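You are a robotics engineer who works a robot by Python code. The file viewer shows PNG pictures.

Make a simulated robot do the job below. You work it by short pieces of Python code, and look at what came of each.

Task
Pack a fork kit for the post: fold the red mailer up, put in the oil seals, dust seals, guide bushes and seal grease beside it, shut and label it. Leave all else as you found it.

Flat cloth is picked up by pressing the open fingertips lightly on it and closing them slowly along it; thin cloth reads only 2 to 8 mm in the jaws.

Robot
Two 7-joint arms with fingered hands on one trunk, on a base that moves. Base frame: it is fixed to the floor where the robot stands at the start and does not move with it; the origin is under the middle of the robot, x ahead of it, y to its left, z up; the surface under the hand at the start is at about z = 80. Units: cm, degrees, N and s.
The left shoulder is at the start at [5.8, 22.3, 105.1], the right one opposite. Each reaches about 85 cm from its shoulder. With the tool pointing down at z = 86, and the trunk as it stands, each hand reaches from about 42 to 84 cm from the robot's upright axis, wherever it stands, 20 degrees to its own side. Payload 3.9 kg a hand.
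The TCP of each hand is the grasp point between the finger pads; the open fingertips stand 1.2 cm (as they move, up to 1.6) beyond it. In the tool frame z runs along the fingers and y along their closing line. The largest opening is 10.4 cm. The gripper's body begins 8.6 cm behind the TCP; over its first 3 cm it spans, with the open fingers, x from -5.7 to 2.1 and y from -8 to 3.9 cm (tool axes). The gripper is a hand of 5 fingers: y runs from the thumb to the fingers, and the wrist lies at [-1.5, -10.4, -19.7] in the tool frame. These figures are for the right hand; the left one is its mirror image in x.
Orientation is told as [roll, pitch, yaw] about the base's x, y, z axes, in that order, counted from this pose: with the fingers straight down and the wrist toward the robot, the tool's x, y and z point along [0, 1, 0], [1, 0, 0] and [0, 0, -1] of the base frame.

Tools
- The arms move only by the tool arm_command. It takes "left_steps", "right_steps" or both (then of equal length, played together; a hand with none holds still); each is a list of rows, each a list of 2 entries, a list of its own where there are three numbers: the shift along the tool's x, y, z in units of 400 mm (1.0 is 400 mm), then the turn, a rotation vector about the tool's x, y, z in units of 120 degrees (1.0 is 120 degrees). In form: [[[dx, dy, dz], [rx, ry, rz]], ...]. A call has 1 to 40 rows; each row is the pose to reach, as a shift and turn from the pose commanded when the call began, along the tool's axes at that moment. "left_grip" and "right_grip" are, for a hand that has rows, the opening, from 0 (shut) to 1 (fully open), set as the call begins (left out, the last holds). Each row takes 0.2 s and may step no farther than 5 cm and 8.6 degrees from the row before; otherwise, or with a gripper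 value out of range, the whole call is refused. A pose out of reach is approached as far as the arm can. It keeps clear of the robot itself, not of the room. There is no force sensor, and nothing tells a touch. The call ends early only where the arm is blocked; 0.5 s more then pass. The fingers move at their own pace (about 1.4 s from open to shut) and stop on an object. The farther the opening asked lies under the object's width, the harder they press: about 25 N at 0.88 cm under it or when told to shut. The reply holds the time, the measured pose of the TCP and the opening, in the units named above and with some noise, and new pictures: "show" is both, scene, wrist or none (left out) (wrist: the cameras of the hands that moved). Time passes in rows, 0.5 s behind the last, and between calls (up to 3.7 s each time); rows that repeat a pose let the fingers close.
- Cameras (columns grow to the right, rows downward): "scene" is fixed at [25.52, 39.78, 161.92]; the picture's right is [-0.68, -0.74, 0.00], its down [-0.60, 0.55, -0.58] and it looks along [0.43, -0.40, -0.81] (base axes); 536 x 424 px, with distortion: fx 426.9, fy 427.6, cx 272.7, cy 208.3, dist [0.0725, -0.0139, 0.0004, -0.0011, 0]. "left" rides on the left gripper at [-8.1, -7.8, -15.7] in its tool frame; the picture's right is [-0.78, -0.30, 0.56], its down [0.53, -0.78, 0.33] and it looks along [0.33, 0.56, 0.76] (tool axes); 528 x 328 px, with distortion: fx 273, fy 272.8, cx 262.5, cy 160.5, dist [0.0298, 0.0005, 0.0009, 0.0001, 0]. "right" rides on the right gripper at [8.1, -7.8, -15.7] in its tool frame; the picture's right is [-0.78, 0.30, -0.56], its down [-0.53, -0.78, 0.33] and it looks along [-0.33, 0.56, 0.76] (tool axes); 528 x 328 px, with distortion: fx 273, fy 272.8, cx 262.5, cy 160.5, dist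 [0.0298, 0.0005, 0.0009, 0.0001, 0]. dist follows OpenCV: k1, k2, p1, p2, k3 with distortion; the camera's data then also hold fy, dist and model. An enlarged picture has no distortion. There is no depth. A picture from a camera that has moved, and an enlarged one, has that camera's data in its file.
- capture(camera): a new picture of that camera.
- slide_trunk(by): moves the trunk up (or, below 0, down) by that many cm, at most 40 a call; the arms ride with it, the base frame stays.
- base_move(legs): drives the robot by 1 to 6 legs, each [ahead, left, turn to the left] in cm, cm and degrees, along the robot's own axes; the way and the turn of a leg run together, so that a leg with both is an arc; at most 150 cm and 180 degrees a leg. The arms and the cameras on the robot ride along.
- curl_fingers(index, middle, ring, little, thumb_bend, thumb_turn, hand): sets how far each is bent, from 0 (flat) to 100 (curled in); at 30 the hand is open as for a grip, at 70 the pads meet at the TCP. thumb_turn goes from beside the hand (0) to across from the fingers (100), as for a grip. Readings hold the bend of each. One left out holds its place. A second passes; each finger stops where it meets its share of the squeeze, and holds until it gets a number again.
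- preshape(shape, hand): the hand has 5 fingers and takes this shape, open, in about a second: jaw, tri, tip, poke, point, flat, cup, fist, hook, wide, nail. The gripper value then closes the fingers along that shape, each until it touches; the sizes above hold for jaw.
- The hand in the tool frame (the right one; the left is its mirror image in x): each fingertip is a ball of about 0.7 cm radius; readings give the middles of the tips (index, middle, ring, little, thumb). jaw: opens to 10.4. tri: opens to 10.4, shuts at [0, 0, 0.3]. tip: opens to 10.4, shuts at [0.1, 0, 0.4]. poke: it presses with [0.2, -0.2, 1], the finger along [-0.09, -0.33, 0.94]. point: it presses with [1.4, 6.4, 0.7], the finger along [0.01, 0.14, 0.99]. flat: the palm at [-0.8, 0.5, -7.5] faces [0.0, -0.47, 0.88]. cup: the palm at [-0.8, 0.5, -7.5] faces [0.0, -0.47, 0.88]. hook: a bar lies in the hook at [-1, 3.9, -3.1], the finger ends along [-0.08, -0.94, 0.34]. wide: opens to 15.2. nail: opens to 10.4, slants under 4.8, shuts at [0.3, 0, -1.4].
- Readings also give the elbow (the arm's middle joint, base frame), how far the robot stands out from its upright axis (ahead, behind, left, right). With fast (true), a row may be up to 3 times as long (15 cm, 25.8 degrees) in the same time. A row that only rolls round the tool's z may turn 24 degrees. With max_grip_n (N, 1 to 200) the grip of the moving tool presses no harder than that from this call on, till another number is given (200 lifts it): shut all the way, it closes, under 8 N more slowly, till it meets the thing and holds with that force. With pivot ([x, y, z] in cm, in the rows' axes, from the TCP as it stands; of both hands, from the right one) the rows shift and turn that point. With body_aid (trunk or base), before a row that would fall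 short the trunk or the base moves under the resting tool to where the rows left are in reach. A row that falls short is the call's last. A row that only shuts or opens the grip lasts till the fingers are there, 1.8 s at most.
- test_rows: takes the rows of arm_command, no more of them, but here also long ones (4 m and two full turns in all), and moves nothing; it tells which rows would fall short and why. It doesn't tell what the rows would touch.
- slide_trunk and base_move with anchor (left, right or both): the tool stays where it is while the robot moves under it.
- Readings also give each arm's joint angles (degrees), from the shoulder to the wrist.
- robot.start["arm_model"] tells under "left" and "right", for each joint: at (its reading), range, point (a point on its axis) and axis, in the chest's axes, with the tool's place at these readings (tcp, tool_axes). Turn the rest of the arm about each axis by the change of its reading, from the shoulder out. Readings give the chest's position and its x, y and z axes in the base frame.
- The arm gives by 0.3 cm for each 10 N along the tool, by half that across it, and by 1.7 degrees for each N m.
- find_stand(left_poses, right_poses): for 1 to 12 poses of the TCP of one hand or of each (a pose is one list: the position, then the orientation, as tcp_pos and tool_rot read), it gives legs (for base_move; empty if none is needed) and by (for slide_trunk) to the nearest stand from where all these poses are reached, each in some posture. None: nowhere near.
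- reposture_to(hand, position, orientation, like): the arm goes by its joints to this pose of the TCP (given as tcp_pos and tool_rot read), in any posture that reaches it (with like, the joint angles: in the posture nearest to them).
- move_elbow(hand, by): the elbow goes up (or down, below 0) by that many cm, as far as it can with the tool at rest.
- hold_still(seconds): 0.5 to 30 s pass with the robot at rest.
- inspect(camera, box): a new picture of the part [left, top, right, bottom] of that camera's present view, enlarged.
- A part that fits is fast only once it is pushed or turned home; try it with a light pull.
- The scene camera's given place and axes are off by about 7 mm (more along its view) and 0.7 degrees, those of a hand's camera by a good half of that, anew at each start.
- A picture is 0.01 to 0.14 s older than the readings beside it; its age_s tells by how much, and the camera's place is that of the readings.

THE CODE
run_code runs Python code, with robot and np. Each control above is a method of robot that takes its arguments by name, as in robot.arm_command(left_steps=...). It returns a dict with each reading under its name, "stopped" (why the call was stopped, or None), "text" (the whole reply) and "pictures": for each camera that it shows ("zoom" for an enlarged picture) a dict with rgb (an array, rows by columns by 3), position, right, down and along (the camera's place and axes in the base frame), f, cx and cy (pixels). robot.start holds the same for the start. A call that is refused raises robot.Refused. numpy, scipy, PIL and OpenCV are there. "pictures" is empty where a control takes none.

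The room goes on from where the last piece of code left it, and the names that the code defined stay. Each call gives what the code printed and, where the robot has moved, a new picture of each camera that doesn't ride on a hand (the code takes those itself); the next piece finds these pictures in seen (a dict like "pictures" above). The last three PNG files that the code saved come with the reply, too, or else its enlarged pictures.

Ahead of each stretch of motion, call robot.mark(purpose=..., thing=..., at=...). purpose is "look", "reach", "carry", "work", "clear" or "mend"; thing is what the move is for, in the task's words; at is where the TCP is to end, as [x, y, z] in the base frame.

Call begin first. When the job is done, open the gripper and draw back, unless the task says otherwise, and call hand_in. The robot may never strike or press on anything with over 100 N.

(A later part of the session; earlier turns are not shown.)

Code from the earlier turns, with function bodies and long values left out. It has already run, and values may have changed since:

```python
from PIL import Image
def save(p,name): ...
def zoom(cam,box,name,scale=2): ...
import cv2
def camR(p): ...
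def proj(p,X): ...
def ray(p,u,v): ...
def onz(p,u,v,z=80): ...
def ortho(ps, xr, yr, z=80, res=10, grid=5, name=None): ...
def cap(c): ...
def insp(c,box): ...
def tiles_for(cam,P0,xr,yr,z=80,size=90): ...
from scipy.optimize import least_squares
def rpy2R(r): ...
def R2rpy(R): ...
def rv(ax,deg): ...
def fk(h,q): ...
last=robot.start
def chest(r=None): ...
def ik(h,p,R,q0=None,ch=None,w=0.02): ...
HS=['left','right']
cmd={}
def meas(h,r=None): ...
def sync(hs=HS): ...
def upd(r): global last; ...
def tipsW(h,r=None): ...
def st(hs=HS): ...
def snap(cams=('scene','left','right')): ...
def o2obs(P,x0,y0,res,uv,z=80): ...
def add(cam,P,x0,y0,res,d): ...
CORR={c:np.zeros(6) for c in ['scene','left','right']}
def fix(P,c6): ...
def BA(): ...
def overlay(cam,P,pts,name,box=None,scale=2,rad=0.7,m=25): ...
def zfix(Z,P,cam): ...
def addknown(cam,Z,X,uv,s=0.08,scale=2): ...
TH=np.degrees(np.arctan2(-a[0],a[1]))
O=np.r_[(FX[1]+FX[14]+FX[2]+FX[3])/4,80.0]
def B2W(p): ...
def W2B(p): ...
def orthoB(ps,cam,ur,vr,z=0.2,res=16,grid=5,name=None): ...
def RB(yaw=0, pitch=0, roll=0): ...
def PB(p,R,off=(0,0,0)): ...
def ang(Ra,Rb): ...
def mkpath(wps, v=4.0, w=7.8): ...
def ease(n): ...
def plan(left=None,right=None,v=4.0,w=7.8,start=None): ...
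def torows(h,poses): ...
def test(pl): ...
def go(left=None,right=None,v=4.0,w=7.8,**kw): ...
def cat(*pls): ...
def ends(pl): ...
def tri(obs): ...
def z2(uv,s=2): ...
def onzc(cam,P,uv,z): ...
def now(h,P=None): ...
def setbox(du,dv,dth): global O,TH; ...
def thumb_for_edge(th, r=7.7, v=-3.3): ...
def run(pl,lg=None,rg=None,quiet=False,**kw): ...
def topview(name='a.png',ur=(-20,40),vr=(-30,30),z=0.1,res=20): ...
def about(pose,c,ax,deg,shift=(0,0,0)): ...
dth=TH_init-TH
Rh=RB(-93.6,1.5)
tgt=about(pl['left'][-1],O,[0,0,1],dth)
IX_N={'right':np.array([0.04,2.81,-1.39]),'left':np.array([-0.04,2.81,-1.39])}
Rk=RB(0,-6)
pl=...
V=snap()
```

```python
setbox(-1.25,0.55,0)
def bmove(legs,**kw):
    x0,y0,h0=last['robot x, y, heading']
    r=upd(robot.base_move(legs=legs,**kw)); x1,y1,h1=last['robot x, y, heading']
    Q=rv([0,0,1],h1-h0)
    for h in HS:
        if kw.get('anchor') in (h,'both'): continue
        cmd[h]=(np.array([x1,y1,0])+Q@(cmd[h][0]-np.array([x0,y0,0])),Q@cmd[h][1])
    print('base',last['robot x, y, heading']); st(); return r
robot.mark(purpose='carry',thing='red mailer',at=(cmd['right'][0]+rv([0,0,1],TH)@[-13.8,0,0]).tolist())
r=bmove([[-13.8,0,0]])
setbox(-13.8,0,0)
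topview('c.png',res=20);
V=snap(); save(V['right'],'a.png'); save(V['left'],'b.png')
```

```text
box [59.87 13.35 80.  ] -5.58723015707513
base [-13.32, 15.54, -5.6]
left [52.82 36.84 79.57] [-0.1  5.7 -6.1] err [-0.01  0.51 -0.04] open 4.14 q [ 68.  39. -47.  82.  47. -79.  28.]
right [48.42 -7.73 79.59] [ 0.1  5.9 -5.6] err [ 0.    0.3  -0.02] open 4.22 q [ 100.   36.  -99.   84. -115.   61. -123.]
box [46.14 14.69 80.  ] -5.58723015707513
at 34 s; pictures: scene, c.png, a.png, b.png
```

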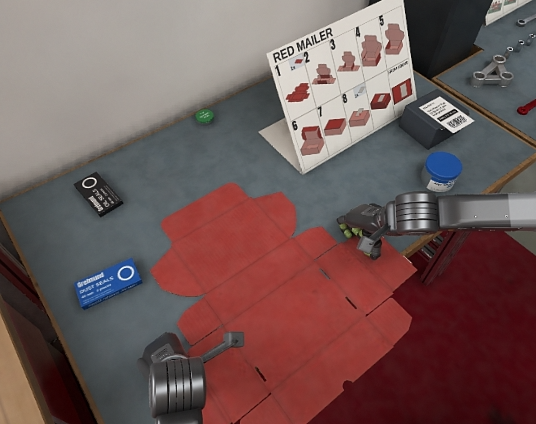

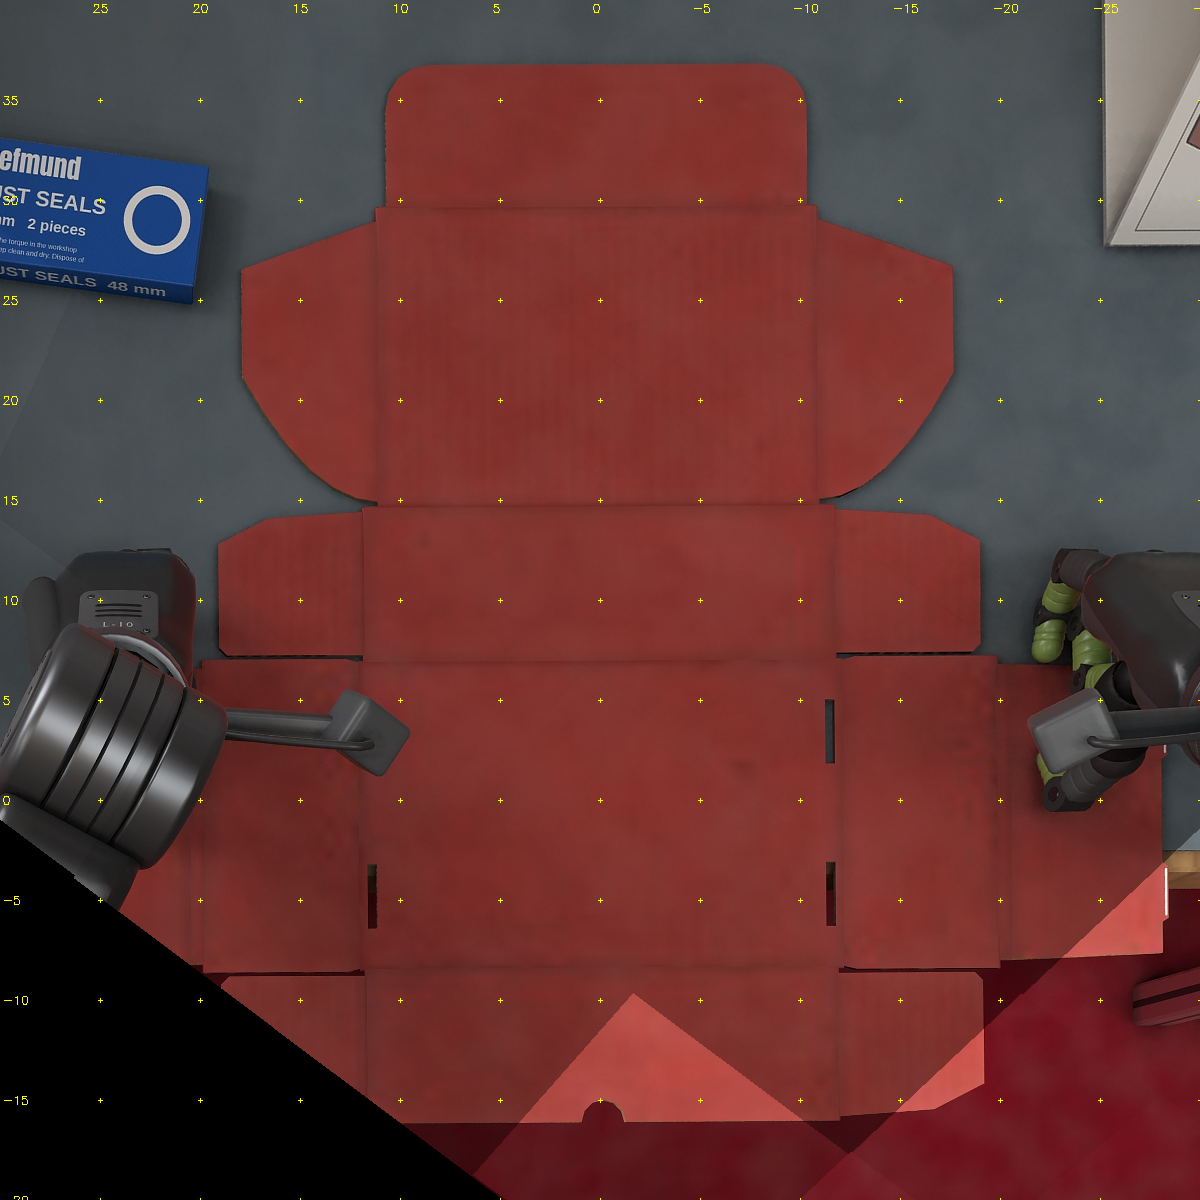

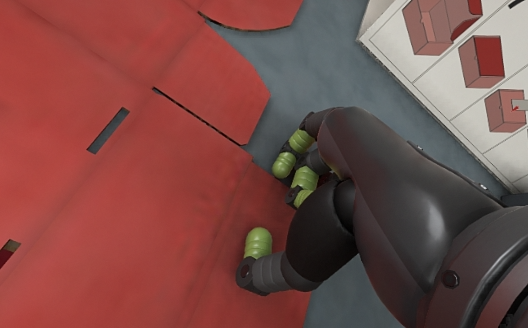

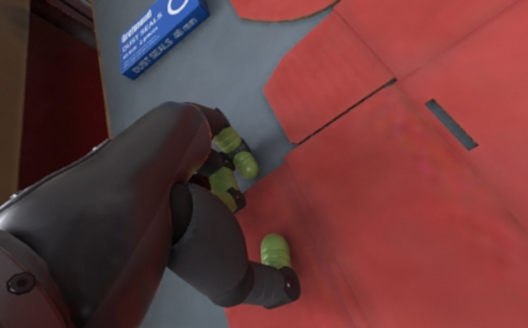

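```python
setbox(-0.62,-0.05,0.25)
def debias(hs=HS,zs=True):
    for h in hs:
        e=(meas(h)[0]+now(h)[0])/2-cmd[h][0]
        if not zs: e[2]=0
        cmd[h]=(cmd[h][0]+e,cmd[h][1]); print('debias',h,e)
debias(zs=False)
cmd['left']=(cmd['left'][0]-[0,0,0.15],cmd['left'][1]); cmd['right']=(cmd['right'][0]-[0,0,0.15],cmd['right'][1])
cp,cR=chest(); fw=rv([0,0,1],-5.5)@[1,0,0]
FL=np.array([-1.5,10,-2.8]); PT=np.array([1.4,6.3,0])
for dx in (6,10,14):
    ch=(cp+fw*dx,cR); print(dx)
    q=None
    for p,R in [([13,21,2],RB(-100,10)),([10,9,3],RB(-105,13)),([10,9,6],RB(-100,20)),([5,9,6],RB(-100,20))]:
        q,e,pts=ik('left',*PB(p,R,FL),q0=q,ch=ch); print('  L',p,q.round(0),round(e,2),pts[3].round(0),pts[5].round(0))
    q=None
    for p,R in [([-6.5,-2,1],RB(45,0)),([-5.8,-2,-1],RB(45,0)),([1,-2,1],RB(45,5))]:
        q,e,pts=ik('right',*PB(p,R,PT),q0=q,ch=ch); print('  R',p,q.round(0),round(e,2),pts[3].round(0),pts[5].round(0))
```

```text
box [45.52 14.7  80.  ] -5.33723015707513
debias left [-0.05  0.52  0.  ]
debias right [-0.02  0.3   0.  ]
6
  L [13, 21, 2] [  91.   25.  -77.    7.  121.  -94. -116.] 6.96 [ 32.  45. 101.] [61. 54. 97.]
  L [10, 9, 3] [  90.   15.  -74.    8.  122.  -97. -112.] 3.79 [ 33.  40. 100.] [62. 44. 96.]
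  L [10, 9, 6] [  89.   17.  -68.    7.  123.  -98. -108.] 2.85 [ 32.  41. 100.] [62. 46. 96.]
  L [5, 9, 6] [  84.   27.  -67.   28.  125.  -97. -100.] 0.0 [31. 47. 98.] [61. 47. 95.]
  R [-6.5, -2, 1] [ 100.   38.  -99.  124. -124.   57. -128.] 0.0 [ 21. -29. 105.] [ 28.   0. 101.]
  R [-5.8, -2, -1] [  98.   37. -101.  122. -126.   55. -128.] 0.0 [ 22. -29. 104.] [29.  0. 99.]
  R [1, -2, 1] [  98.   37.  -99.  112. -122.   46. -137.] 0.0 [ 22. -29. 104.] [34. -1. 99.]
10
  L [13, 21, 2] [  90.   26.  -77.    7.  121.  -99. -117.] 4.21 [ 35.  46. 101.] [64. 55. 96.]
  L [10, 9, 3] [  89.   16.  -75.    8.  122. -101. -112.] 0.89 [ 36.  40. 100.] [66. 44. 95.]
  L [10, 9, 6] [  88.   20.  -71.   13.  127. -101. -106.] 0.02 [36. 43. 99.] [66. 46. 95.]
  L [5, 9, 6] [ 80.  39. -69.  52. 130. -88. -92.] 0.0 [31. 53. 97.] [61. 47. 95.]
  R [-6.5, -2, 1] [  99.   38.  -99.  132. -128.   61. -121.] 0.0 [ 25. -30. 104.] [ 28.   0. 101.]
  R [-5.8, -2, -1] [  96.   38. -101.  130. -131.   59. -121.] 0.0 [ 25. -29. 103.] [29.  0. 99.]
  R [1, -2, 1] [  98.   39.  -99.  120. -128.   50. -130.] 0.0 [ 25. -30. 104.] [34. -1. 99.]
14
  L [13, 21, 2] [  87.   26.  -46.    8.   91. -105. -117.] 1.47 [ 39.  46. 100.] [68. 55. 96.]
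  L [10, 9, 3] [  75.   27.  -42.   41.   99. -102.  -95.] 0.0 [37. 47. 94.] [67. 44. 95.]
  L [10, 9, 6] [  71.   30.  -37.   48.  105. -100.  -88.] 0.0 [36. 49. 93.] [66. 46. 95.]
  L [5, 9, 6] [ 61.  38. -34.  68. 108. -96. -80.] 0.0 [32. 53. 90.] [61. 47. 95.]
  R [-6.5, -2, 1] [  98.   38.  -99.  139. -132.   66. -114.] 0.01 [ 29. -30. 104.] [ 28.   0. 101.]
  R [-5.8, -2, -1] [  95.   38. -101.  137. -136.   65. -115.] 0.01 [ 29. -30. 103.] [29.  0. 99.]
  R [1, -2, 1] [  97.   40. -100.  128. -133.   55. -123.] 0.0 [ 28. -31. 103.] [34. -1. 99.]
at 34 s; pictures: none, as the robot has not moved
```

```python
def chest_at(x,y,hd,dz=0):
    x0,y0,h0=last['robot x, y, heading']; cp,cR=chest(); Q=rv([0,0,1],hd-h0)
    return np.array([x,y,dz])+Q@(cp-np.array([x0,y0,0])),Q@cR
for b in [(-4,16,-20),(-3,18,-25),(-1,20,-20)]:
    ch=chest_at(*b); print(b)
    q=None
    for p,R in [([13,21,2],RB(-90,10)),([12,9,3],RB(-95,13)),([10,9,6],RB(-100,20)),([4,9,6],RB(-100,20))]:
        q,e,pts=ik('left',*PB(p,R,FL),q0=q,ch=ch); print('  L',p,q.round(0),round(e,2),pts[3].round(0),pts[5].round(0))
    q=None
    for p,R in [([-6.5,0,1],RB(20,0)),([-5.8,0,-1],RB(20,0)),([1,0,1],RB(20,8))]:
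        q,e,pts=ik('right',*PB(p,R,PT),q0=q,ch=ch); print('  R',p,q.round(0),round(e,2),pts[3].round(0),pts[5].round(0))
```

```text
(-4, 16, -20)
  L [13, 21, 2] [  69.   48.  -22.   32.   89. -103.  -99.] 0.0 [36. 50. 95.] [66. 57. 95.]
  L [12, 9, 3] [ 61.  42. -20.  51.  93. -99. -84.] 0.0 [36. 48. 91.] [66. 45. 95.]
  L [10, 9, 6] [  62.   42.  -20.   49.   99. -103.  -87.] 0.0 [36. 48. 91.] [66. 46. 95.]
  L [4, 9, 6] [ 46.  48. -13.  72. 106. -99. -78.] 0.0 [31. 53. 88.] [60. 47. 95.]
  R [-6.5, 0, 1] [  98.   10.  -97.  123. -133.   78.  -96.] 0.0 [ 23. -22. 104.] [ 24.   8. 101.]
  R [-5.8, 0, -1] [  96.   10. -100.  121. -135.   77.  -97.] 0.0 [ 23. -22. 103.] [24.  8. 99.]
  R [1, 0, 1] [  96.   12. -100.  113. -142.   69. -100.] 0.0 [ 23. -22. 103.] [29.  7. 98.]
(-3, 18, -25)
  L [13, 21, 2] [  52.   55.   -9.   49.   93. -102.  -90.] 0.0 [36. 54. 92.] [66. 57. 95.]
  L [12, 9, 3] [ 50.  46. -11.  63.  93. -98. -78.] 0.0 [36. 50. 89.] [66. 45. 95.]
  L [10, 9, 6] [  51.   45.   -8.   61.   99. -102.  -81.] 0.0 [36. 50. 89.] [66. 46. 95.]
  L [4, 9, 6] [ 34.  49.   1.  81. 104. -99. -73.] 0.0 [32. 54. 86.] [60. 47. 95.]
  R [-6.5, 0, 1] [  98.   10.  -97.  123. -132.   76. -100.] 0.0 [ 21. -22. 104.] [ 24.   8. 101.]
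  R [-5.8, 0, -1] [  96.   10. -100.  121. -135.   74. -100.] 0.0 [ 21. -22. 103.] [24.  8. 99.]
  R [1, 0, 1] [  96.   10.  -99.  113. -141.   66. -104.] 0.0 [ 21. -22. 102.] [29.  7. 98.]
(-1, 20, -20)
  L [13, 21, 2] [  53.   49.  -13.   56.   93. -100.  -85.] 0.0 [36. 56. 91.] [66. 57. 95.]
  L [12, 9, 3] [ 54.  40. -16.  66.  92. -96. -75.] 0.0 [37. 52. 88.] [66. 45. 95.]
  L [10, 9, 6] [  54.   39.  -14.   65.   98. -100.  -78.] 0.0 [37. 52. 88.] [66. 46. 95.]
  L [4, 9, 6] [ 40.  44.  -7.  84. 102. -97. -70.] 0.0 [32. 55. 86.] [60. 47. 95.]
  R [-6.5, 0, 1] [  97.   19.  -98.  132. -134.   80.  -96.] 0.0 [ 24. -22. 103.] [ 24.   8. 101.]
  R [-5.8, 0, -1] [  95.   19. -100.  130. -138.   78.  -96.] 0.0 [ 24. -22. 102.] [24.  8. 99.]
  R [1, 0, 1] [  95.   20. -100.  122. -144.   70. -100.] 0.0 [ 23. -23. 102.] [29.  7. 98.]
at 34 s; pictures: none, as the robot has not moved
```

```python
def pre(pose,b):
    x0,y0,h0=last['robot x, y, heading']; Q=rv([0,0,1],h0-b[2])
    return (np.array([x0,y0,0])+Q@(pose[0]-np.array([b[0],b[1],0])),Q@pose[1])
b=(-4,16,-20)
Lp=pre(PB([8,22,16],RB(-65,0)),b); Rp=pre(PB([-6.5,-1,7],RB(30,0),PT),b); print(Lp[0],Rp[0],R2rpy(Lp[1]),R2rpy(Rp[1]))
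up=lambda h,d:(cmd[h][0]+np.array(d,float),cmd[h][1])
pl=plan(left=[up('left',[0.5,0,3]),Lp],right=[up('right',[0.5,0,3]),Rp]); test(pl)
```

```text
[39.4  49.58 96.  ] [24.69 19.53 87.  ] [  0.     0.   -55.94] [ 0.    0.   39.06]
every row is in reach
left fingertips at the last pose, as now bent (base frame): [[40.7, 47.3, 97.4], [39.8, 50.4, 100.7], [41.0, 51.6, 101.5], [41.8, 52.3, 102.2], [37.6, 51.9, 97.5]]
right fingertips at the last pose, as now bent (base frame): [[26.7, 21.2, 88.5], [24.8, 18.4, 91.8], [25.6, 17.0, 92.6], [26.2, 16.1, 93.3], [22.2, 17.6, 88.6]]
at 34 s; pictures: scene
```

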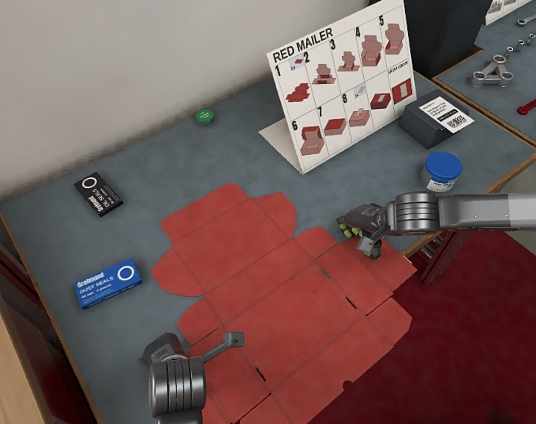

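```python
robot.mark(purpose='reach',thing='red mailer',at=PB([-6.5,-1,7],RB(30,0),PT)[0].tolist())
run(pl)
bmove([[9.3,0.3,-14.4]])
upd(robot.preshape(shape='flat',hand='left')); upd(robot.preshape(shape='point',hand='right'))
debias(); print(last['left_fingertips'],last['left_bend'],last['right_fingertips'],last['right_bend'])
print(W2B(tipsW('left')),W2B(tipsW('right')))
V=snap()
Za=overlay('scene',V['scene'],tipsW('left'),'a.png',m=40)
Zb=overlay('right',V['right'],tipsW('right'),'b.png',m=50)
```

```text
left [39.22 49.77 96.02] [  0.   -0.1 -56.4] err [-0.18  0.19  0.02] open 4.15 q [ 67.  67. -25.  92.  98. -92. -31.]
right [24.66 19.45 87.01] [-0.1 -0.1 39. ] err [-0.03 -0.08  0.01] open 4.24 q [ 106.   18.  -93.  125. -120.   70. -110.]
base [-4.09, 13.57, -20.4]
left [55.37 33.66 96.13] [  0.1  -0.2 -71. ] err [-0.21  0.65  0.13] open 4.15 q [ 67.  67. -25.  92.  98. -92. -31.]
right [33.43  7.93 86.99] [-0.1 -0.1 24.2] err [-0.26  0.22 -0.01] open 4.24 q [ 106.   18.  -93.  124. -120.   70. -110.]
debias left [-0.2   0.56  0.09]
debias right [-0.26  0.18 -0.01]
[[-1.12, 9.57, -2.48], [1.17, 10.59, -1.91], [3.21, 9.77, -2.38], [5.48, 7.57, -3.62], [-3.98, 5.55, -4.72]] [0.0, 0.0, 0.0, 0.0, 70.0, 0.0] [[1.42, 6.64, -0.06], [-1.0, -0.62, -5.56], [-2.48, -0.98, -6.11], [-3.77, -1.06, -6.06], [1.92, 3.42, -2.81]] [26.0, 99.0, 99.0, 96.0, 97.0, 59.0]
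[[11.01 10.61 18.61]
 [13.52 10.63 18.05]
 [15.04 12.21 18.51]
 [16.2  15.16 19.75]
 [ 6.74 13.1  20.84]] [[ -6.3   -3.35   7.04]
 [-11.43  -9.03  12.53]
 [-11.02 -10.49  13.08]
 [-10.45 -11.65  13.03]
 [ -9.35  -4.5    9.78]]
at 42 s; pictures: scene, a.png, b.png
```

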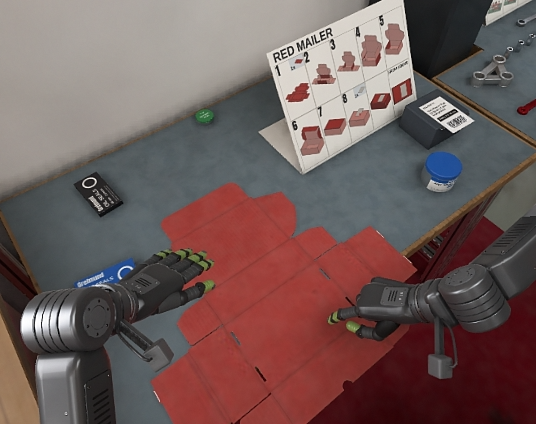

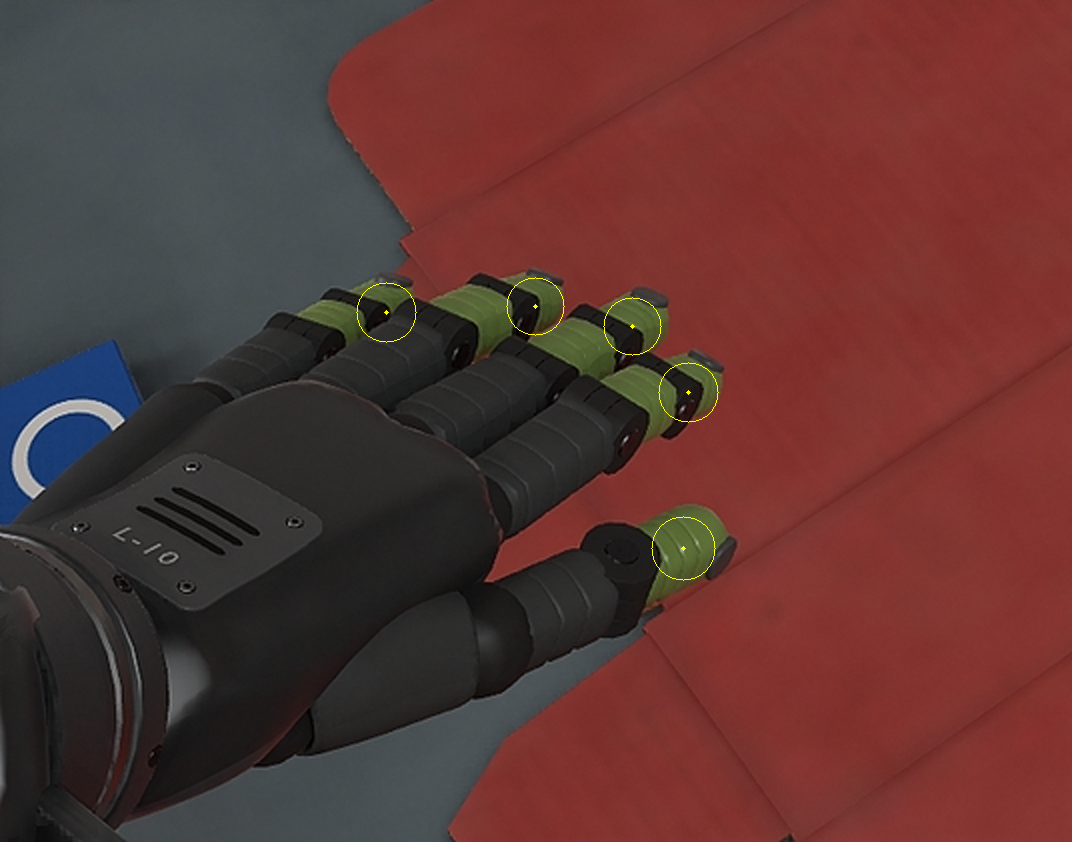

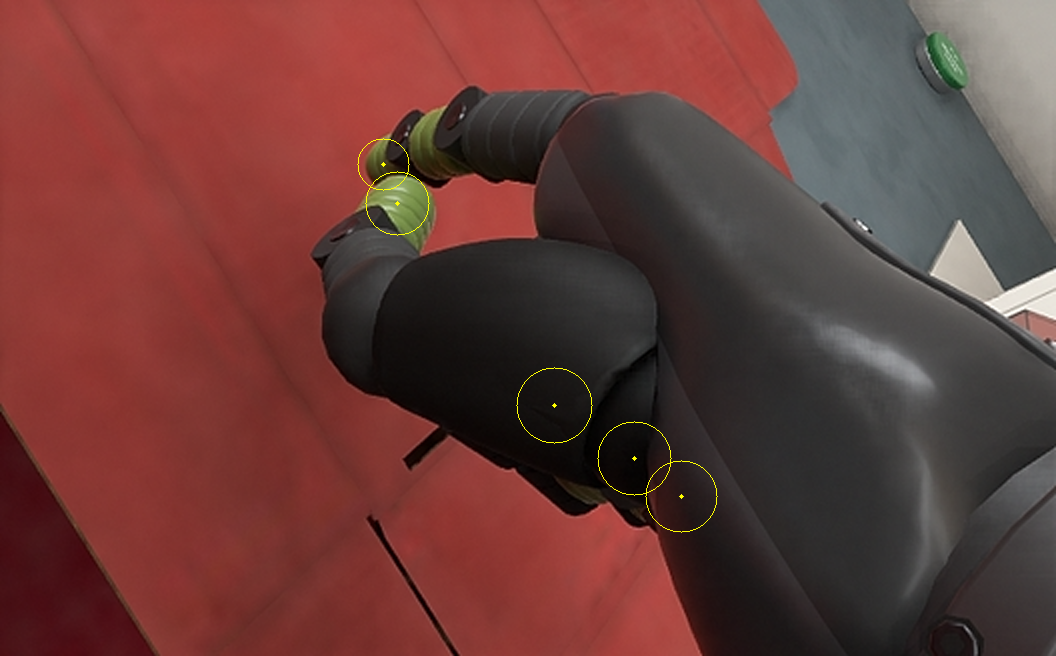

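```python
PT=np.array(last['right_fingertips'][0]); FM=np.array(last['left_fingertips'][1]); FT=np.array(last['left_fingertips'][4])
Rp_=RB(30,10)
robot.mark(purpose='work',thing='red mailer',at=PB([-6.6,-2,-1.1],Rp_,PT)[0].tolist())
pl=plan(left=[PB([15.5,19,8],RB(-83,2),FM),PB([16.7,21.8,2.2],RB(-90,5),FM)],right=[PB([-6.6,-2,1.3],Rp_,PT)])
pl2=plan(right=[PB([-6.6,-2,-1.1],Rp_,PT)],v=0.45,start=ends(pl)); pl2['left']=[pl['left'][-1]]*len(pl2['right'])
pl=cat(pl,pl2); r=test(pl)
if 'every row is in reach' in r['text']:
    run(pl); print(W2B(tipsW('left')),W2B(tipsW('right'))[0],last['left_elbow'])
    V=snap(); save(V['left'],'a.png'); save(V['right'],'b.png'); zoom('scene',[80,140,440,424],'c.png')
```

```text
left hand would fall short: row 6 (row 6: the arm is stretched; short by 0.4 cm and 0.0 degrees; another posture of the arm reaches the last pose; with body_aid the robot looks for a place from which the rows are in reach)
left fingertips at the last pose, as now bent (base frame): [[62.0, 36.0, 82.7], [64.0, 34.7, 82.2], [66.2, 35.4, 82.7], [68.7, 37.4, 83.7], [59.5, 40.4, 84.6]]
right fingertips at the last pose, as now bent (base frame): [[38.7, 13.3, 79.0], [32.3, 7.7, 83.1], [32.6, 6.2, 83.5], [33.1, 5.0, 83.5], [35.2, 12.1, 80.9]]
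at 42 s; pictures: scene
```

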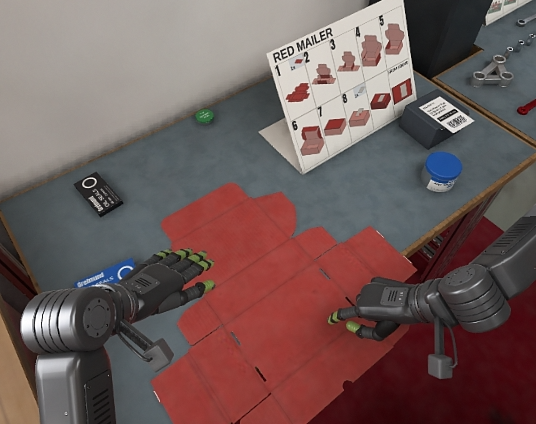

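```python
pl=plan(left=[PB([15.5,19,8],RB(-76,2),FM),PB([17.2,21.8,2.2],RB(-80,5),FM)],right=[PB([-6.6,-2,1.3],Rp_,PT)])
pl2=plan(right=[PB([-6.6,-2,-1.1],Rp_,PT)],v=0.45,start=ends(pl)); pl2['left']=[pl['left'][-1]]*len(pl2['right'])
pl=cat(pl,pl2)
ins=[PB([11.8,17,3.2],RB(-84,14),FT),PB([11.8,9.5,3.8],RB(-90,22),FT)]
def arcB(th,r=6,v=9.5): 
    t=np.radians(th-8); return [7.7+r*np.cos(t),v,0.1+r*np.sin(t)]
later=plan(left=ins+[PB(arcB(t),RB(-90,24),FT) for t in (60,90,120)],start=ends(pl))
test({'left':pl['left']+later['left']})
r=test(pl)
if 'every row is in reach' in r['text']:
    run(pl); print(W2B(tipsW('left')),W2B(tipsW('right'))[0],last['left_elbow'])
    V=snap(); save(V['left'],'a.png'); save(V['right'],'b.png'); zoom('scene',[80,140,440,424],'c.png')
```

```text
every row is in reach
left fingertips at the last pose, as now bent (base frame): [[54.1, 18.7, 85.3], [56.2, 17.4, 85.2], [58.4, 18.2, 85.3], [60.9, 20.3, 85.5], [51.7, 23.5, 85.7]]
every row is in reach
left fingertips at the last pose, as now bent (base frame): [[62.3, 35.5, 82.7], [64.5, 34.6, 82.2], [66.6, 35.7, 82.7], [68.7, 38.1, 83.7], [59.1, 39.5, 84.6]]
right fingertips at the last pose, as now bent (base frame): [[38.7, 13.3, 79.0], [32.3, 7.7, 83.1], [32.6, 6.2, 83.5], [33.1, 5.0, 83.5], [35.2, 12.1, 80.9]]
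left [62.51 45.1  79.18] [  0.1  -5.1 -85.6] err [-0.15  0.04 -0.19] open 9.6 q [ 62.  57. -26.  45.  97. -96. -87.]
right [33.41  9.37 77.96] [ -0.1 -10.4  24.8] err [-0.01  0.06  0.27] open 0.02 q [  91.   18. -104.  127. -154.   67. -100.]
[[14.56 22.48  2.5 ]
 [17.   21.82  2.03]
 [18.86 23.01  2.42]
 [20.71 25.66  3.47]
 [11.03 26.14  4.37]] [-6.89 -2.04 -0.94] [32.99, 52.54, 95.41]
at 46 s; pictures: scene, a.png, b.png, c.png
```

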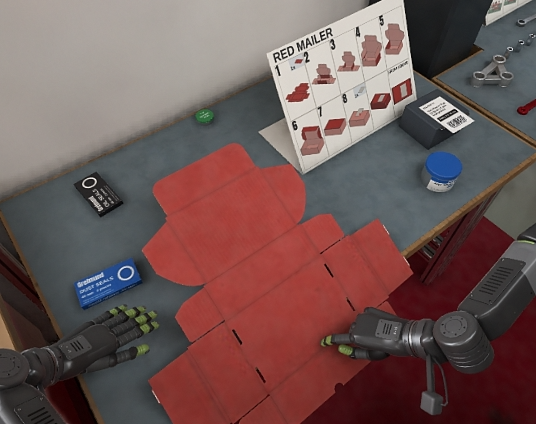

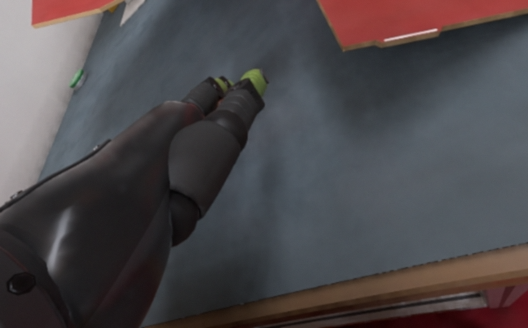

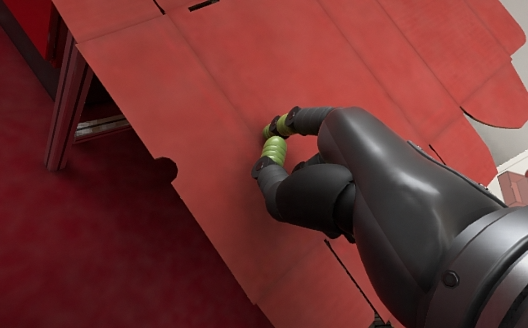

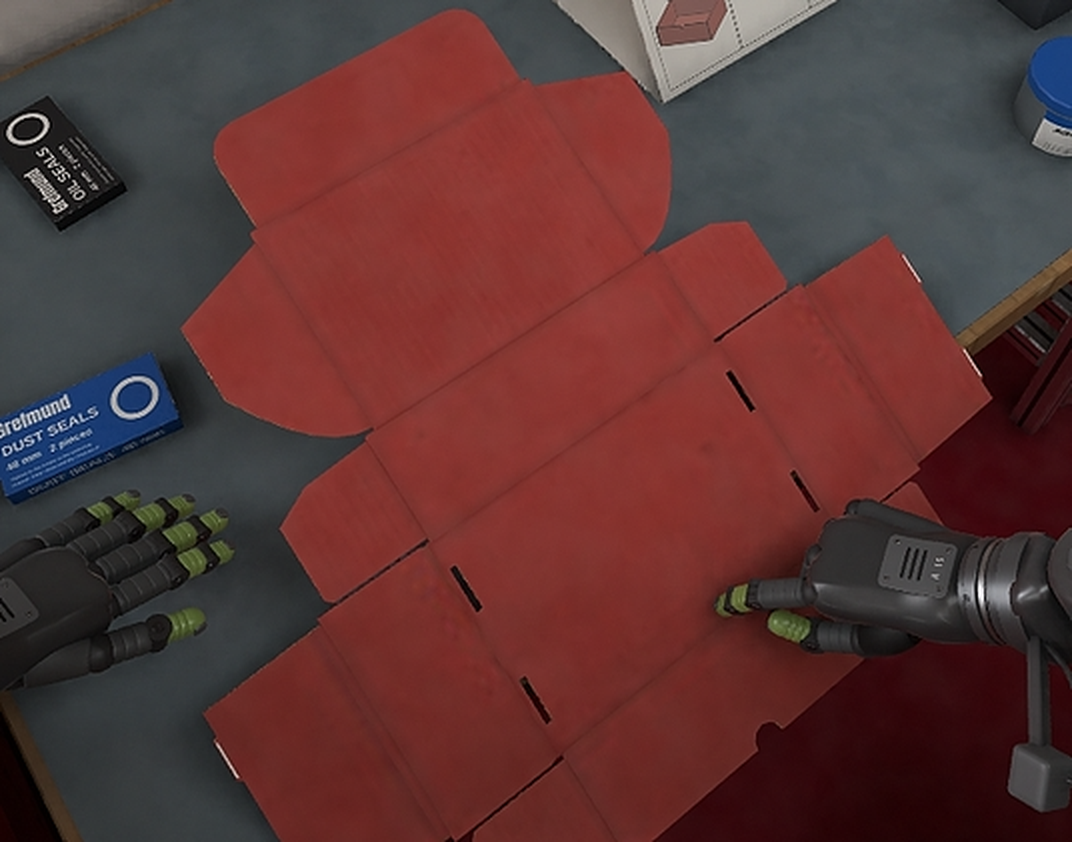

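```python
def T4(R=np.eye(3),t=(0,0,0)): M=np.eye(4); M[:3,:3]=R; M[:3,3]=t; return M
EAR=[(0,0.35),(6.9,0.35),(7.25,0.7),(7.25,5.95),(4.8,7.2),(0,7.5)]
WING=[(0,0.25),(1,0.4),(2,0.8),(3,1.6),(4.5,3.2),(6.75,6.55),(6.75,11.9),(0,14.25)]
ST=dict(du=0,dv=0,dz=0,yaw=0,tilt=0,roll=0,F=0,B=0,L=0,T=0,eFl=0,eFr=0,eBl=0,eBr=0,wl=0,wr=0,sl=0,sr=0,il=0,ir=0)
def model(s):
    # panels as dict name -> corner points (world)
    M0=T4(rv([0,0,1],TH),O+[0,0,0.12])@T4(rv([0,0,1],s['yaw'])@rv([0,1,0],-s['tilt'])@rv([1,0,0],s['roll']),[s['du'],s['dv'],s['dz']])
    P={}
    def put(n,M,pts): P[n]=(np.array([[a,b,0,1] for a,b in pts])@M.T)[:,:3]
    put('base',M0,[(-7.68,-12),(-7.68,12),(7.68,12),(7.68,-12)])
    for sg,sd in((1,'l'),(-1,'r')):
        put('slotB'+sd,M0,[(4.05,11.45*sg)]); put('slotF'+sd,M0,[(-4.05,11.45*sg)])
    for d,n in((-1,'F'),(1,'B')):
        M=M0@T4(rv([0,1,0],-d*s[n]),[7.68*d,0,0]); put(n,M,[(0,-11.75),(0,11.75),(7.72*d,11.75),(7.72*d,-11.75)])
        if n=='F': put('notch',M,[(-7.72,1.05),(-6.67,0),(-7.72,-1.05)])
        for sg,sd in((1,'l'),(-1,'r')):
            Me=M@T4(rv([1,0,0],sg*s['e'+n+sd]),[0,11.75*sg,0]); put('e'+n+sd,Me,[(b*d,a*sg) for a,b in EAR])
    ML=M@T4(rv([0,1,0],-s['L']),[7.72,0,0]); put('L',ML,[(0,-11),(0,11),(14.85,11),(14.85,-11)])
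    MT=ML@T4(rv([0,1,0],-s['T']),[14.85,0,0]); put('T',MT,[(0,-10.5),(0,10.5),(5.15,10.5),(6.55,9.9),(7.15,8.5),(7.15,-8.5),(6.55,-9.9),(5.15,-10.5)])
    for sg,sd in((1,'l'),(-1,'r')):
        put('w'+sd,ML@T4(rv([1,0,0],sg*s['w'+sd]),[0,11*sg,0]),[(b,a*sg) for a,b in WING])
        M1=M0@T4(rv([1,0,0],sg*s['s'+sd]),[0,12*sg,0]); put('s'+sd,M1,[(-7.78,0),(-7.78,7.8*sg),(7.78,7.8*sg),(7.78,0)])
        M2=M1@T4(rv([1,0,0],sg*s['i'+sd]/2),[0,7.8*sg,0]); M3=M2@T4(rv([1,0,0],sg*s['i'+sd]/2),[0,0.65*sg,0])
        put('i'+sd,M3,[(-7.35,0),(-7.05,7.55*sg),(7.05,7.55*sg),(7.35,0)])
    return P
def fit(picks,keys,s0=None,prior=None,verbose=True):
    s0=dict(s0 or ST)
    def f(x):
        s=dict(s0); s.update(zip(keys,x)); P=model(s); r=[]
        for cam,Z,d in picks:
            Zf=fix(Z,CORR[cam])
            for (n,i),uv in d.items():
                X=P[n][i]; r+=list((proj(Zf,X)[0]-z2(uv))/Z['f']*np.linalg.norm(X-Zf['position']))
        r+=[(s[k]-s0[k])*(prior or {}).get(k,0.001) for k in keys]
        return np.array(r)
    sol=least_squares(f,[s0[k] for k in keys]); s=dict(s0); s.update(zip(keys,sol.x))
    if verbose: print({k:round(float(s[k]),2) for k in keys},'rms',np.sqrt(np.mean(sol.fun**2)).round(3),'max',np.abs(sol.fun).max().round(2))
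    return s
def draw(cam,Z,s,name,scale=2,extra=None):
    im=cv2.resize(np.asarray(Z['rgb']).astype('uint8'),None,fx=scale,fy=scale,interpolation=cv2.INTER_CUBIC); Zf=fix(Z,CORR[cam])
    for n,pts in model(s).items():
        uv=(proj(Zf,pts)+.5)*scale
        if (uv<-5000).any() or np.abs(uv).max()>2e4: continue
        if len(pts)>1: cv2.polylines(im,[uv.round().astype(np.int32)],True,(0,255,255),1,cv2.LINE_AA)
        else: cv2.circle(im,tuple(int(a) for a in uv[0]),2,(0,255,255),-1)
    if extra is not None:
        for u in (proj(Zf,extra)+.5)*scale: cv2.circle(im,(int(u[0]),int(u[1])),3,(255,255,0),-1)
    Image.fromarray(im).save(name)
Z=insp('scene',[80,140,440,424])
pk={('slotBl',0):(466,588),('slotFl',0):(535,699),('slotBr',0):(740,391),('slotFr',0):(805,491),('il',2):(204,714),('ir',2):(888,236),('ir',1):(991,397),
    ('B',2):(367,434),('L',2):(251,232),('L',3):(527,79),('wl',6):(181,329),('wr',6):(625,71),('eBl',3):(280,528),('notch',2):(782,727)}
S_=fit([('scene',Z,pk)],['du','dv','dz','yaw','tilt','B','L','F','wl','wr','eBl','il','ir'],s0=dict(ST,tilt=20))
draw('scene',Z,S_,'a.png')
P=model(S_); print(W2B(P['eBl']),W2B(P['B']),W2B(P['il']),W2B(P['wl']))
```

```text
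{'du': -0.41, 'dv': 0.06, 'dz': 1.33, 'yaw': 0.1, 'tilt': 27.55, 'B': 0.22, 'L': -4.64, 'F': -0.12, 'wl': -4.92, 'wr': -3.21, 'eBl': 2.91, 'il': 5.87, 'ir': -0.67} rms 0.054 max 0.14
[[ 6.69 11.82  5.16]
 [ 6.51 18.71  5.47]
 [ 6.82 19.06  5.65]
 [11.46 19.07  8.09]
 [12.63 16.62  8.57]
 [13.02 11.83  8.49]] [[  6.42 -11.68   5.  ]
 [  6.38  11.82   5.  ]
 [ 13.21  11.83   8.59]
 [ 13.25 -11.67   8.59]] [[-6.98 20.5  -1.92]
 [-7.08 28.01 -1.1 ]
 [ 5.42 28.03  5.42]
 [ 6.06 20.52  4.87]] [[13.44 11.08  8.69]
 [13.61 12.08  8.67]
 [14.01 13.07  8.75]
 [14.78 14.07  8.99]
 [16.3  15.57  9.5 ]
 [19.45 17.82 10.63]
 [24.37 17.83 12.73]
 [26.32 11.1  14.19]]
at 46 s; pictures: a.png
```

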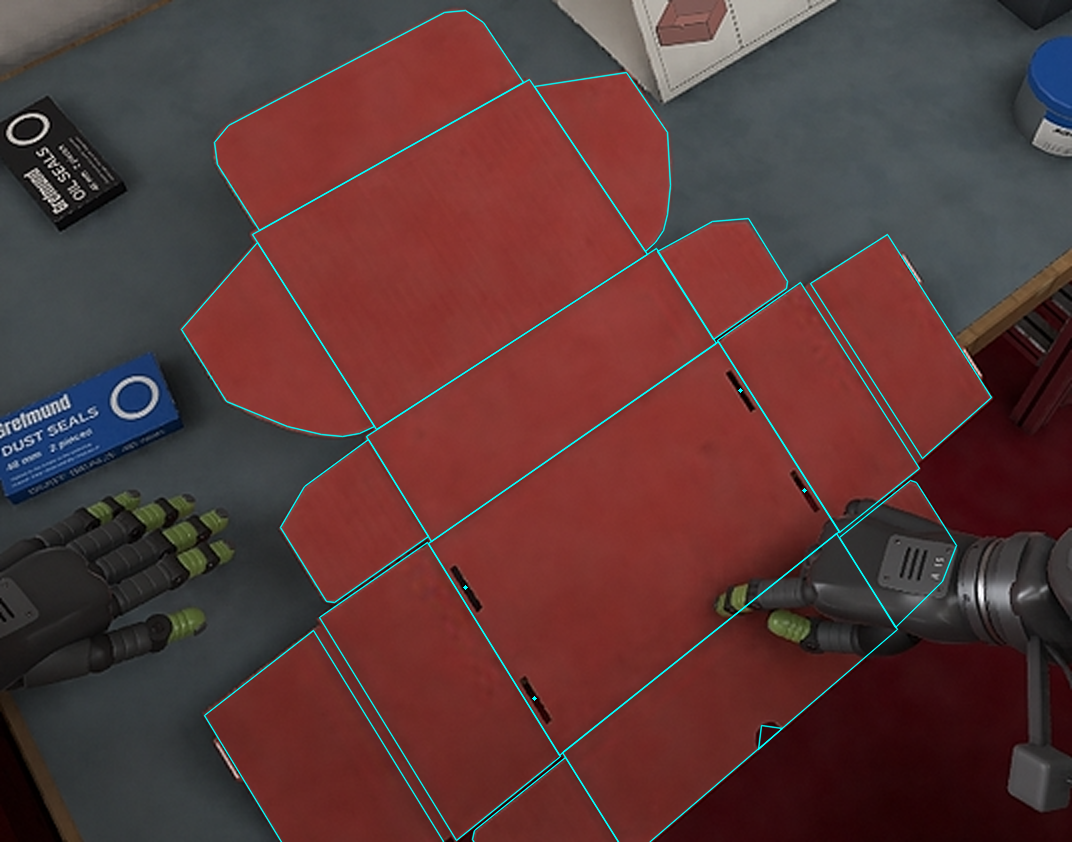

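```python
robot.mark(purpose='work',thing='red mailer',at=PB([11.8,9.3,3.9],RB(-90,25),FT)[0].tolist())
r=go(left=[PB([11.8,17,3.4],RB(-84,15),FT),PB([11.8,9.3,3.9],RB(-90,25),FT)],v=3)
print(W2B(tipsW('left')),last['left_elbow'])
robot.mark(purpose='work',thing='red mailer',at=PB([2.2,0.5,0.6],Rp_,PT)[0].tolist())
pl=plan(right=[PB([-6.6,-2,0.4],Rp_,PT)],v=0.6)
pl=cat(pl,plan(right=[PB([-4.5,-1.5,2.4],Rp_,PT),PB([1.6,0.5,3.8],Rp_,PT)],v=2.5,start=ends(pl)))
r=run(pl)
Z=insp('scene',[80,140,440,424]); draw('scene',Z,dict(S_,tilt=19,dz=0.95,du=-0.2),'a.png'); V=snap(); save(V['left'],'b.png'); save(V['right'],'c.png')
```

```text
left [62.35 25.39 77.27] [  0.3 -25.  -96. ] err [-0.02 -0.13 -0.01] open 9.6 q [ 59.  41. -23.  47. 106. -90. -87.]
[[14.55  4.59  3.56]
 [16.83  3.41  3.48]
 [18.87  4.33  3.57]
 [21.17  6.83  3.78]
 [11.73  9.21  3.87]] [35.05, 45.15, 90.2]
right [41.96 10.88 82.73] [ -0.1 -10.   24.6] err [ 0.15 -0.16  0.14] open 0.02 q [  98.   12.  -98.  111. -138.   59. -110.]
at 51 s; pictures: scene, a.png, b.png, c.png
```

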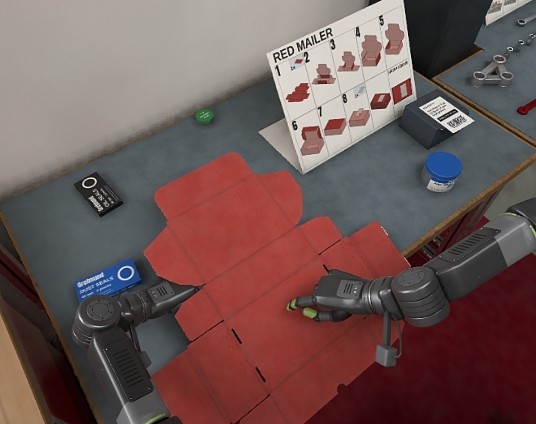

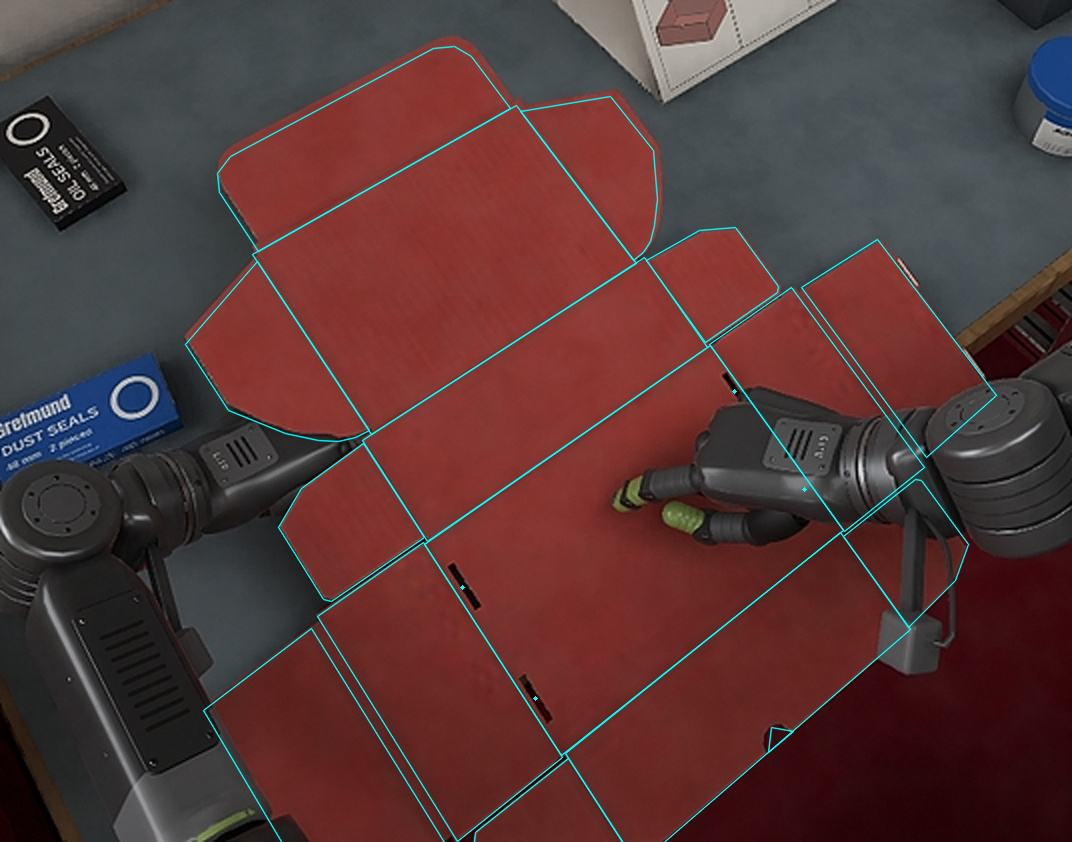

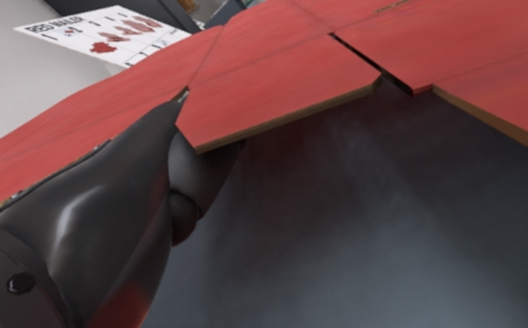

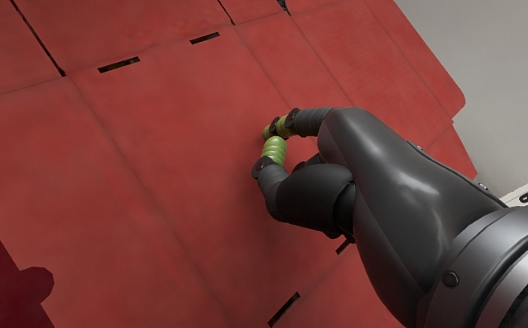

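```python
r=go(right=[PB([1.9,0.5,2.2],Rp_,PT),PB([2.15,0.5,0.5],Rp_,PT)],v=0.7)
st(['left']); print(W2B(tipsW('left')),W2B(tipsW('right'))[0])
Z=insp('scene',[80,140,440,424]); draw('scene',Z,dict(ST,B=50),'a.png'); V=snap(); save(V['left'],'b.png'); save(V['right'],'c.png')
```

```text
right [42.33 10.98 80.16] [  0.1 -12.2  24.7] err [-0.03 -0.01  0.87] open 0.02 q [  94.   13. -100.  110. -145.   57. -109.]
left [62.28 25.44 77.04] [  0.3 -25.1 -96. ] err [-0.09 -0.08 -0.24] open 0.01 q [ 59.  41. -23.  46. 106. -91. -88.]
[[14.52  4.63  3.24]
 [16.75  3.46  3.27]
 [18.8   4.38  3.35]
 [21.09  6.88  3.56]
 [11.69  9.12  3.6 ]] [1.94 0.37 1.6 ]
at 52 s; pictures: scene, a.png, b.png, c.png
```

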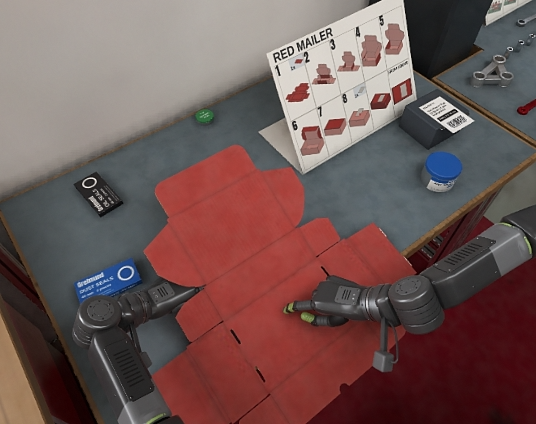

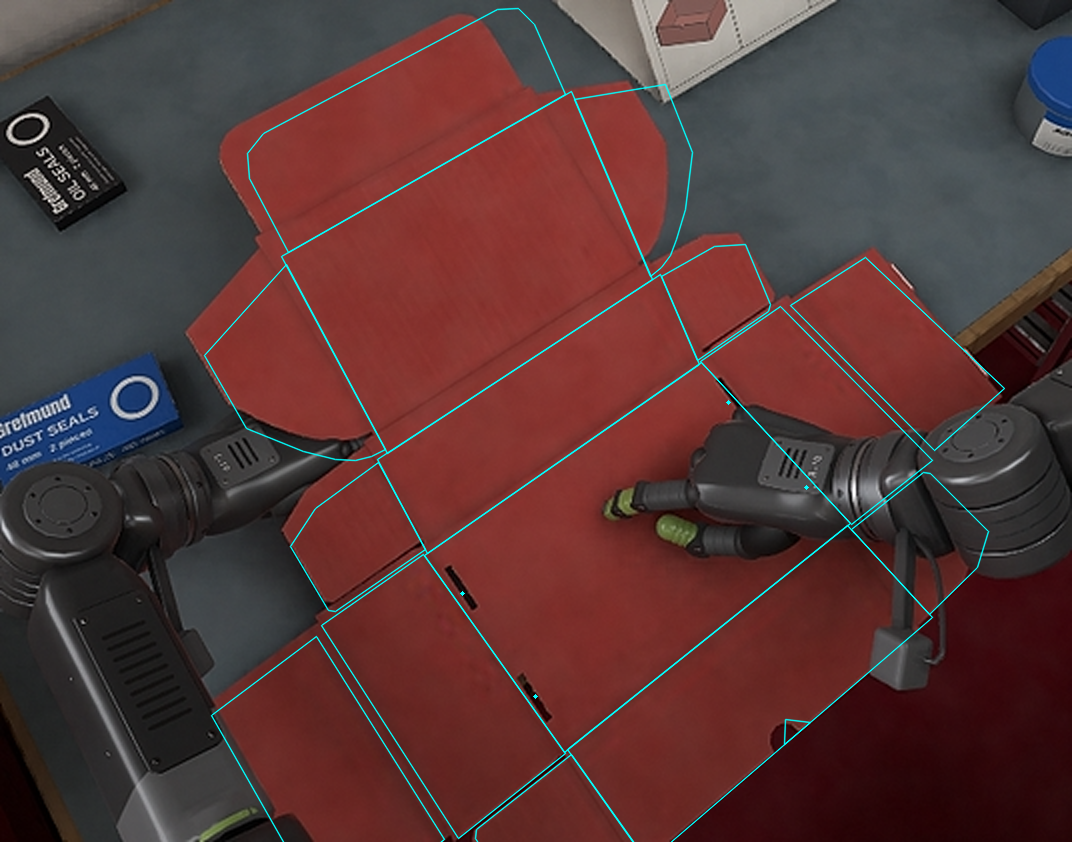

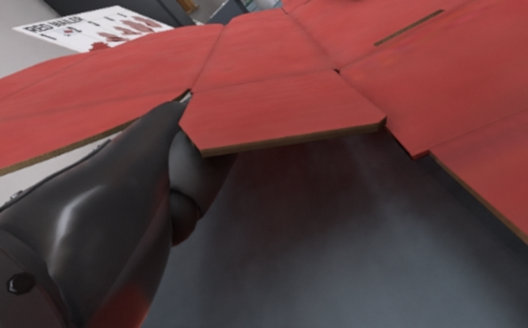

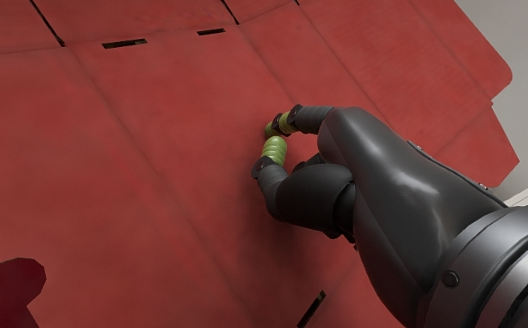

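```python
pk={('slotBl',0):(461,587),('slotFl',0):(534,698),('ir',2):(873,248),
    ('B',2):(369,437),('L',2):(257,237),('L',3):(529,87),('wl',6):(186,334),('wr',6):(626,80),('eBl',3):(283,529),('eBr',3):(738,234),('notch',2):(795,728),('F',1):(563,757),('sl',2):(315,616)}
S_=fit([('scene',Z,pk)],['du','dv','dz','yaw','tilt','B','L','F','wl','wr','eBl','eBr','sl','sr'],s0=dict(ST,tilt=10,B=20))
draw('scene',Z,S_,'a.png')
P=model(S_); print(W2B(P['eBl']),W2B(P['B']))
```

```text
{'du': -0.07, 'dv': 0.06, 'dz': 0.09, 'yaw': -0.44, 'tilt': 20.42, 'B': 10.98, 'L': -6.52, 'F': 20.5, 'wl': -8.4, 'wr': -2.3, 'eBl': 7.86, 'eBr': -7.21, 'sl': -1.79, 'sr': -3.02} rms 0.093 max 0.25
[[ 7.51 11.75  3.07]
 [ 7.07 18.59  3.88]
 [ 7.35 18.93  4.1 ]
 [11.83 18.9   6.84]
 [13.05 16.46  7.2 ]
 [13.62 11.7   6.8 ]] [[  7.04 -11.75   2.89]
 [  7.22  11.75   2.89]
 [ 13.8   11.7    6.91]
 [ 13.62 -11.8    6.91]]
at 52 s; pictures: a.png
```

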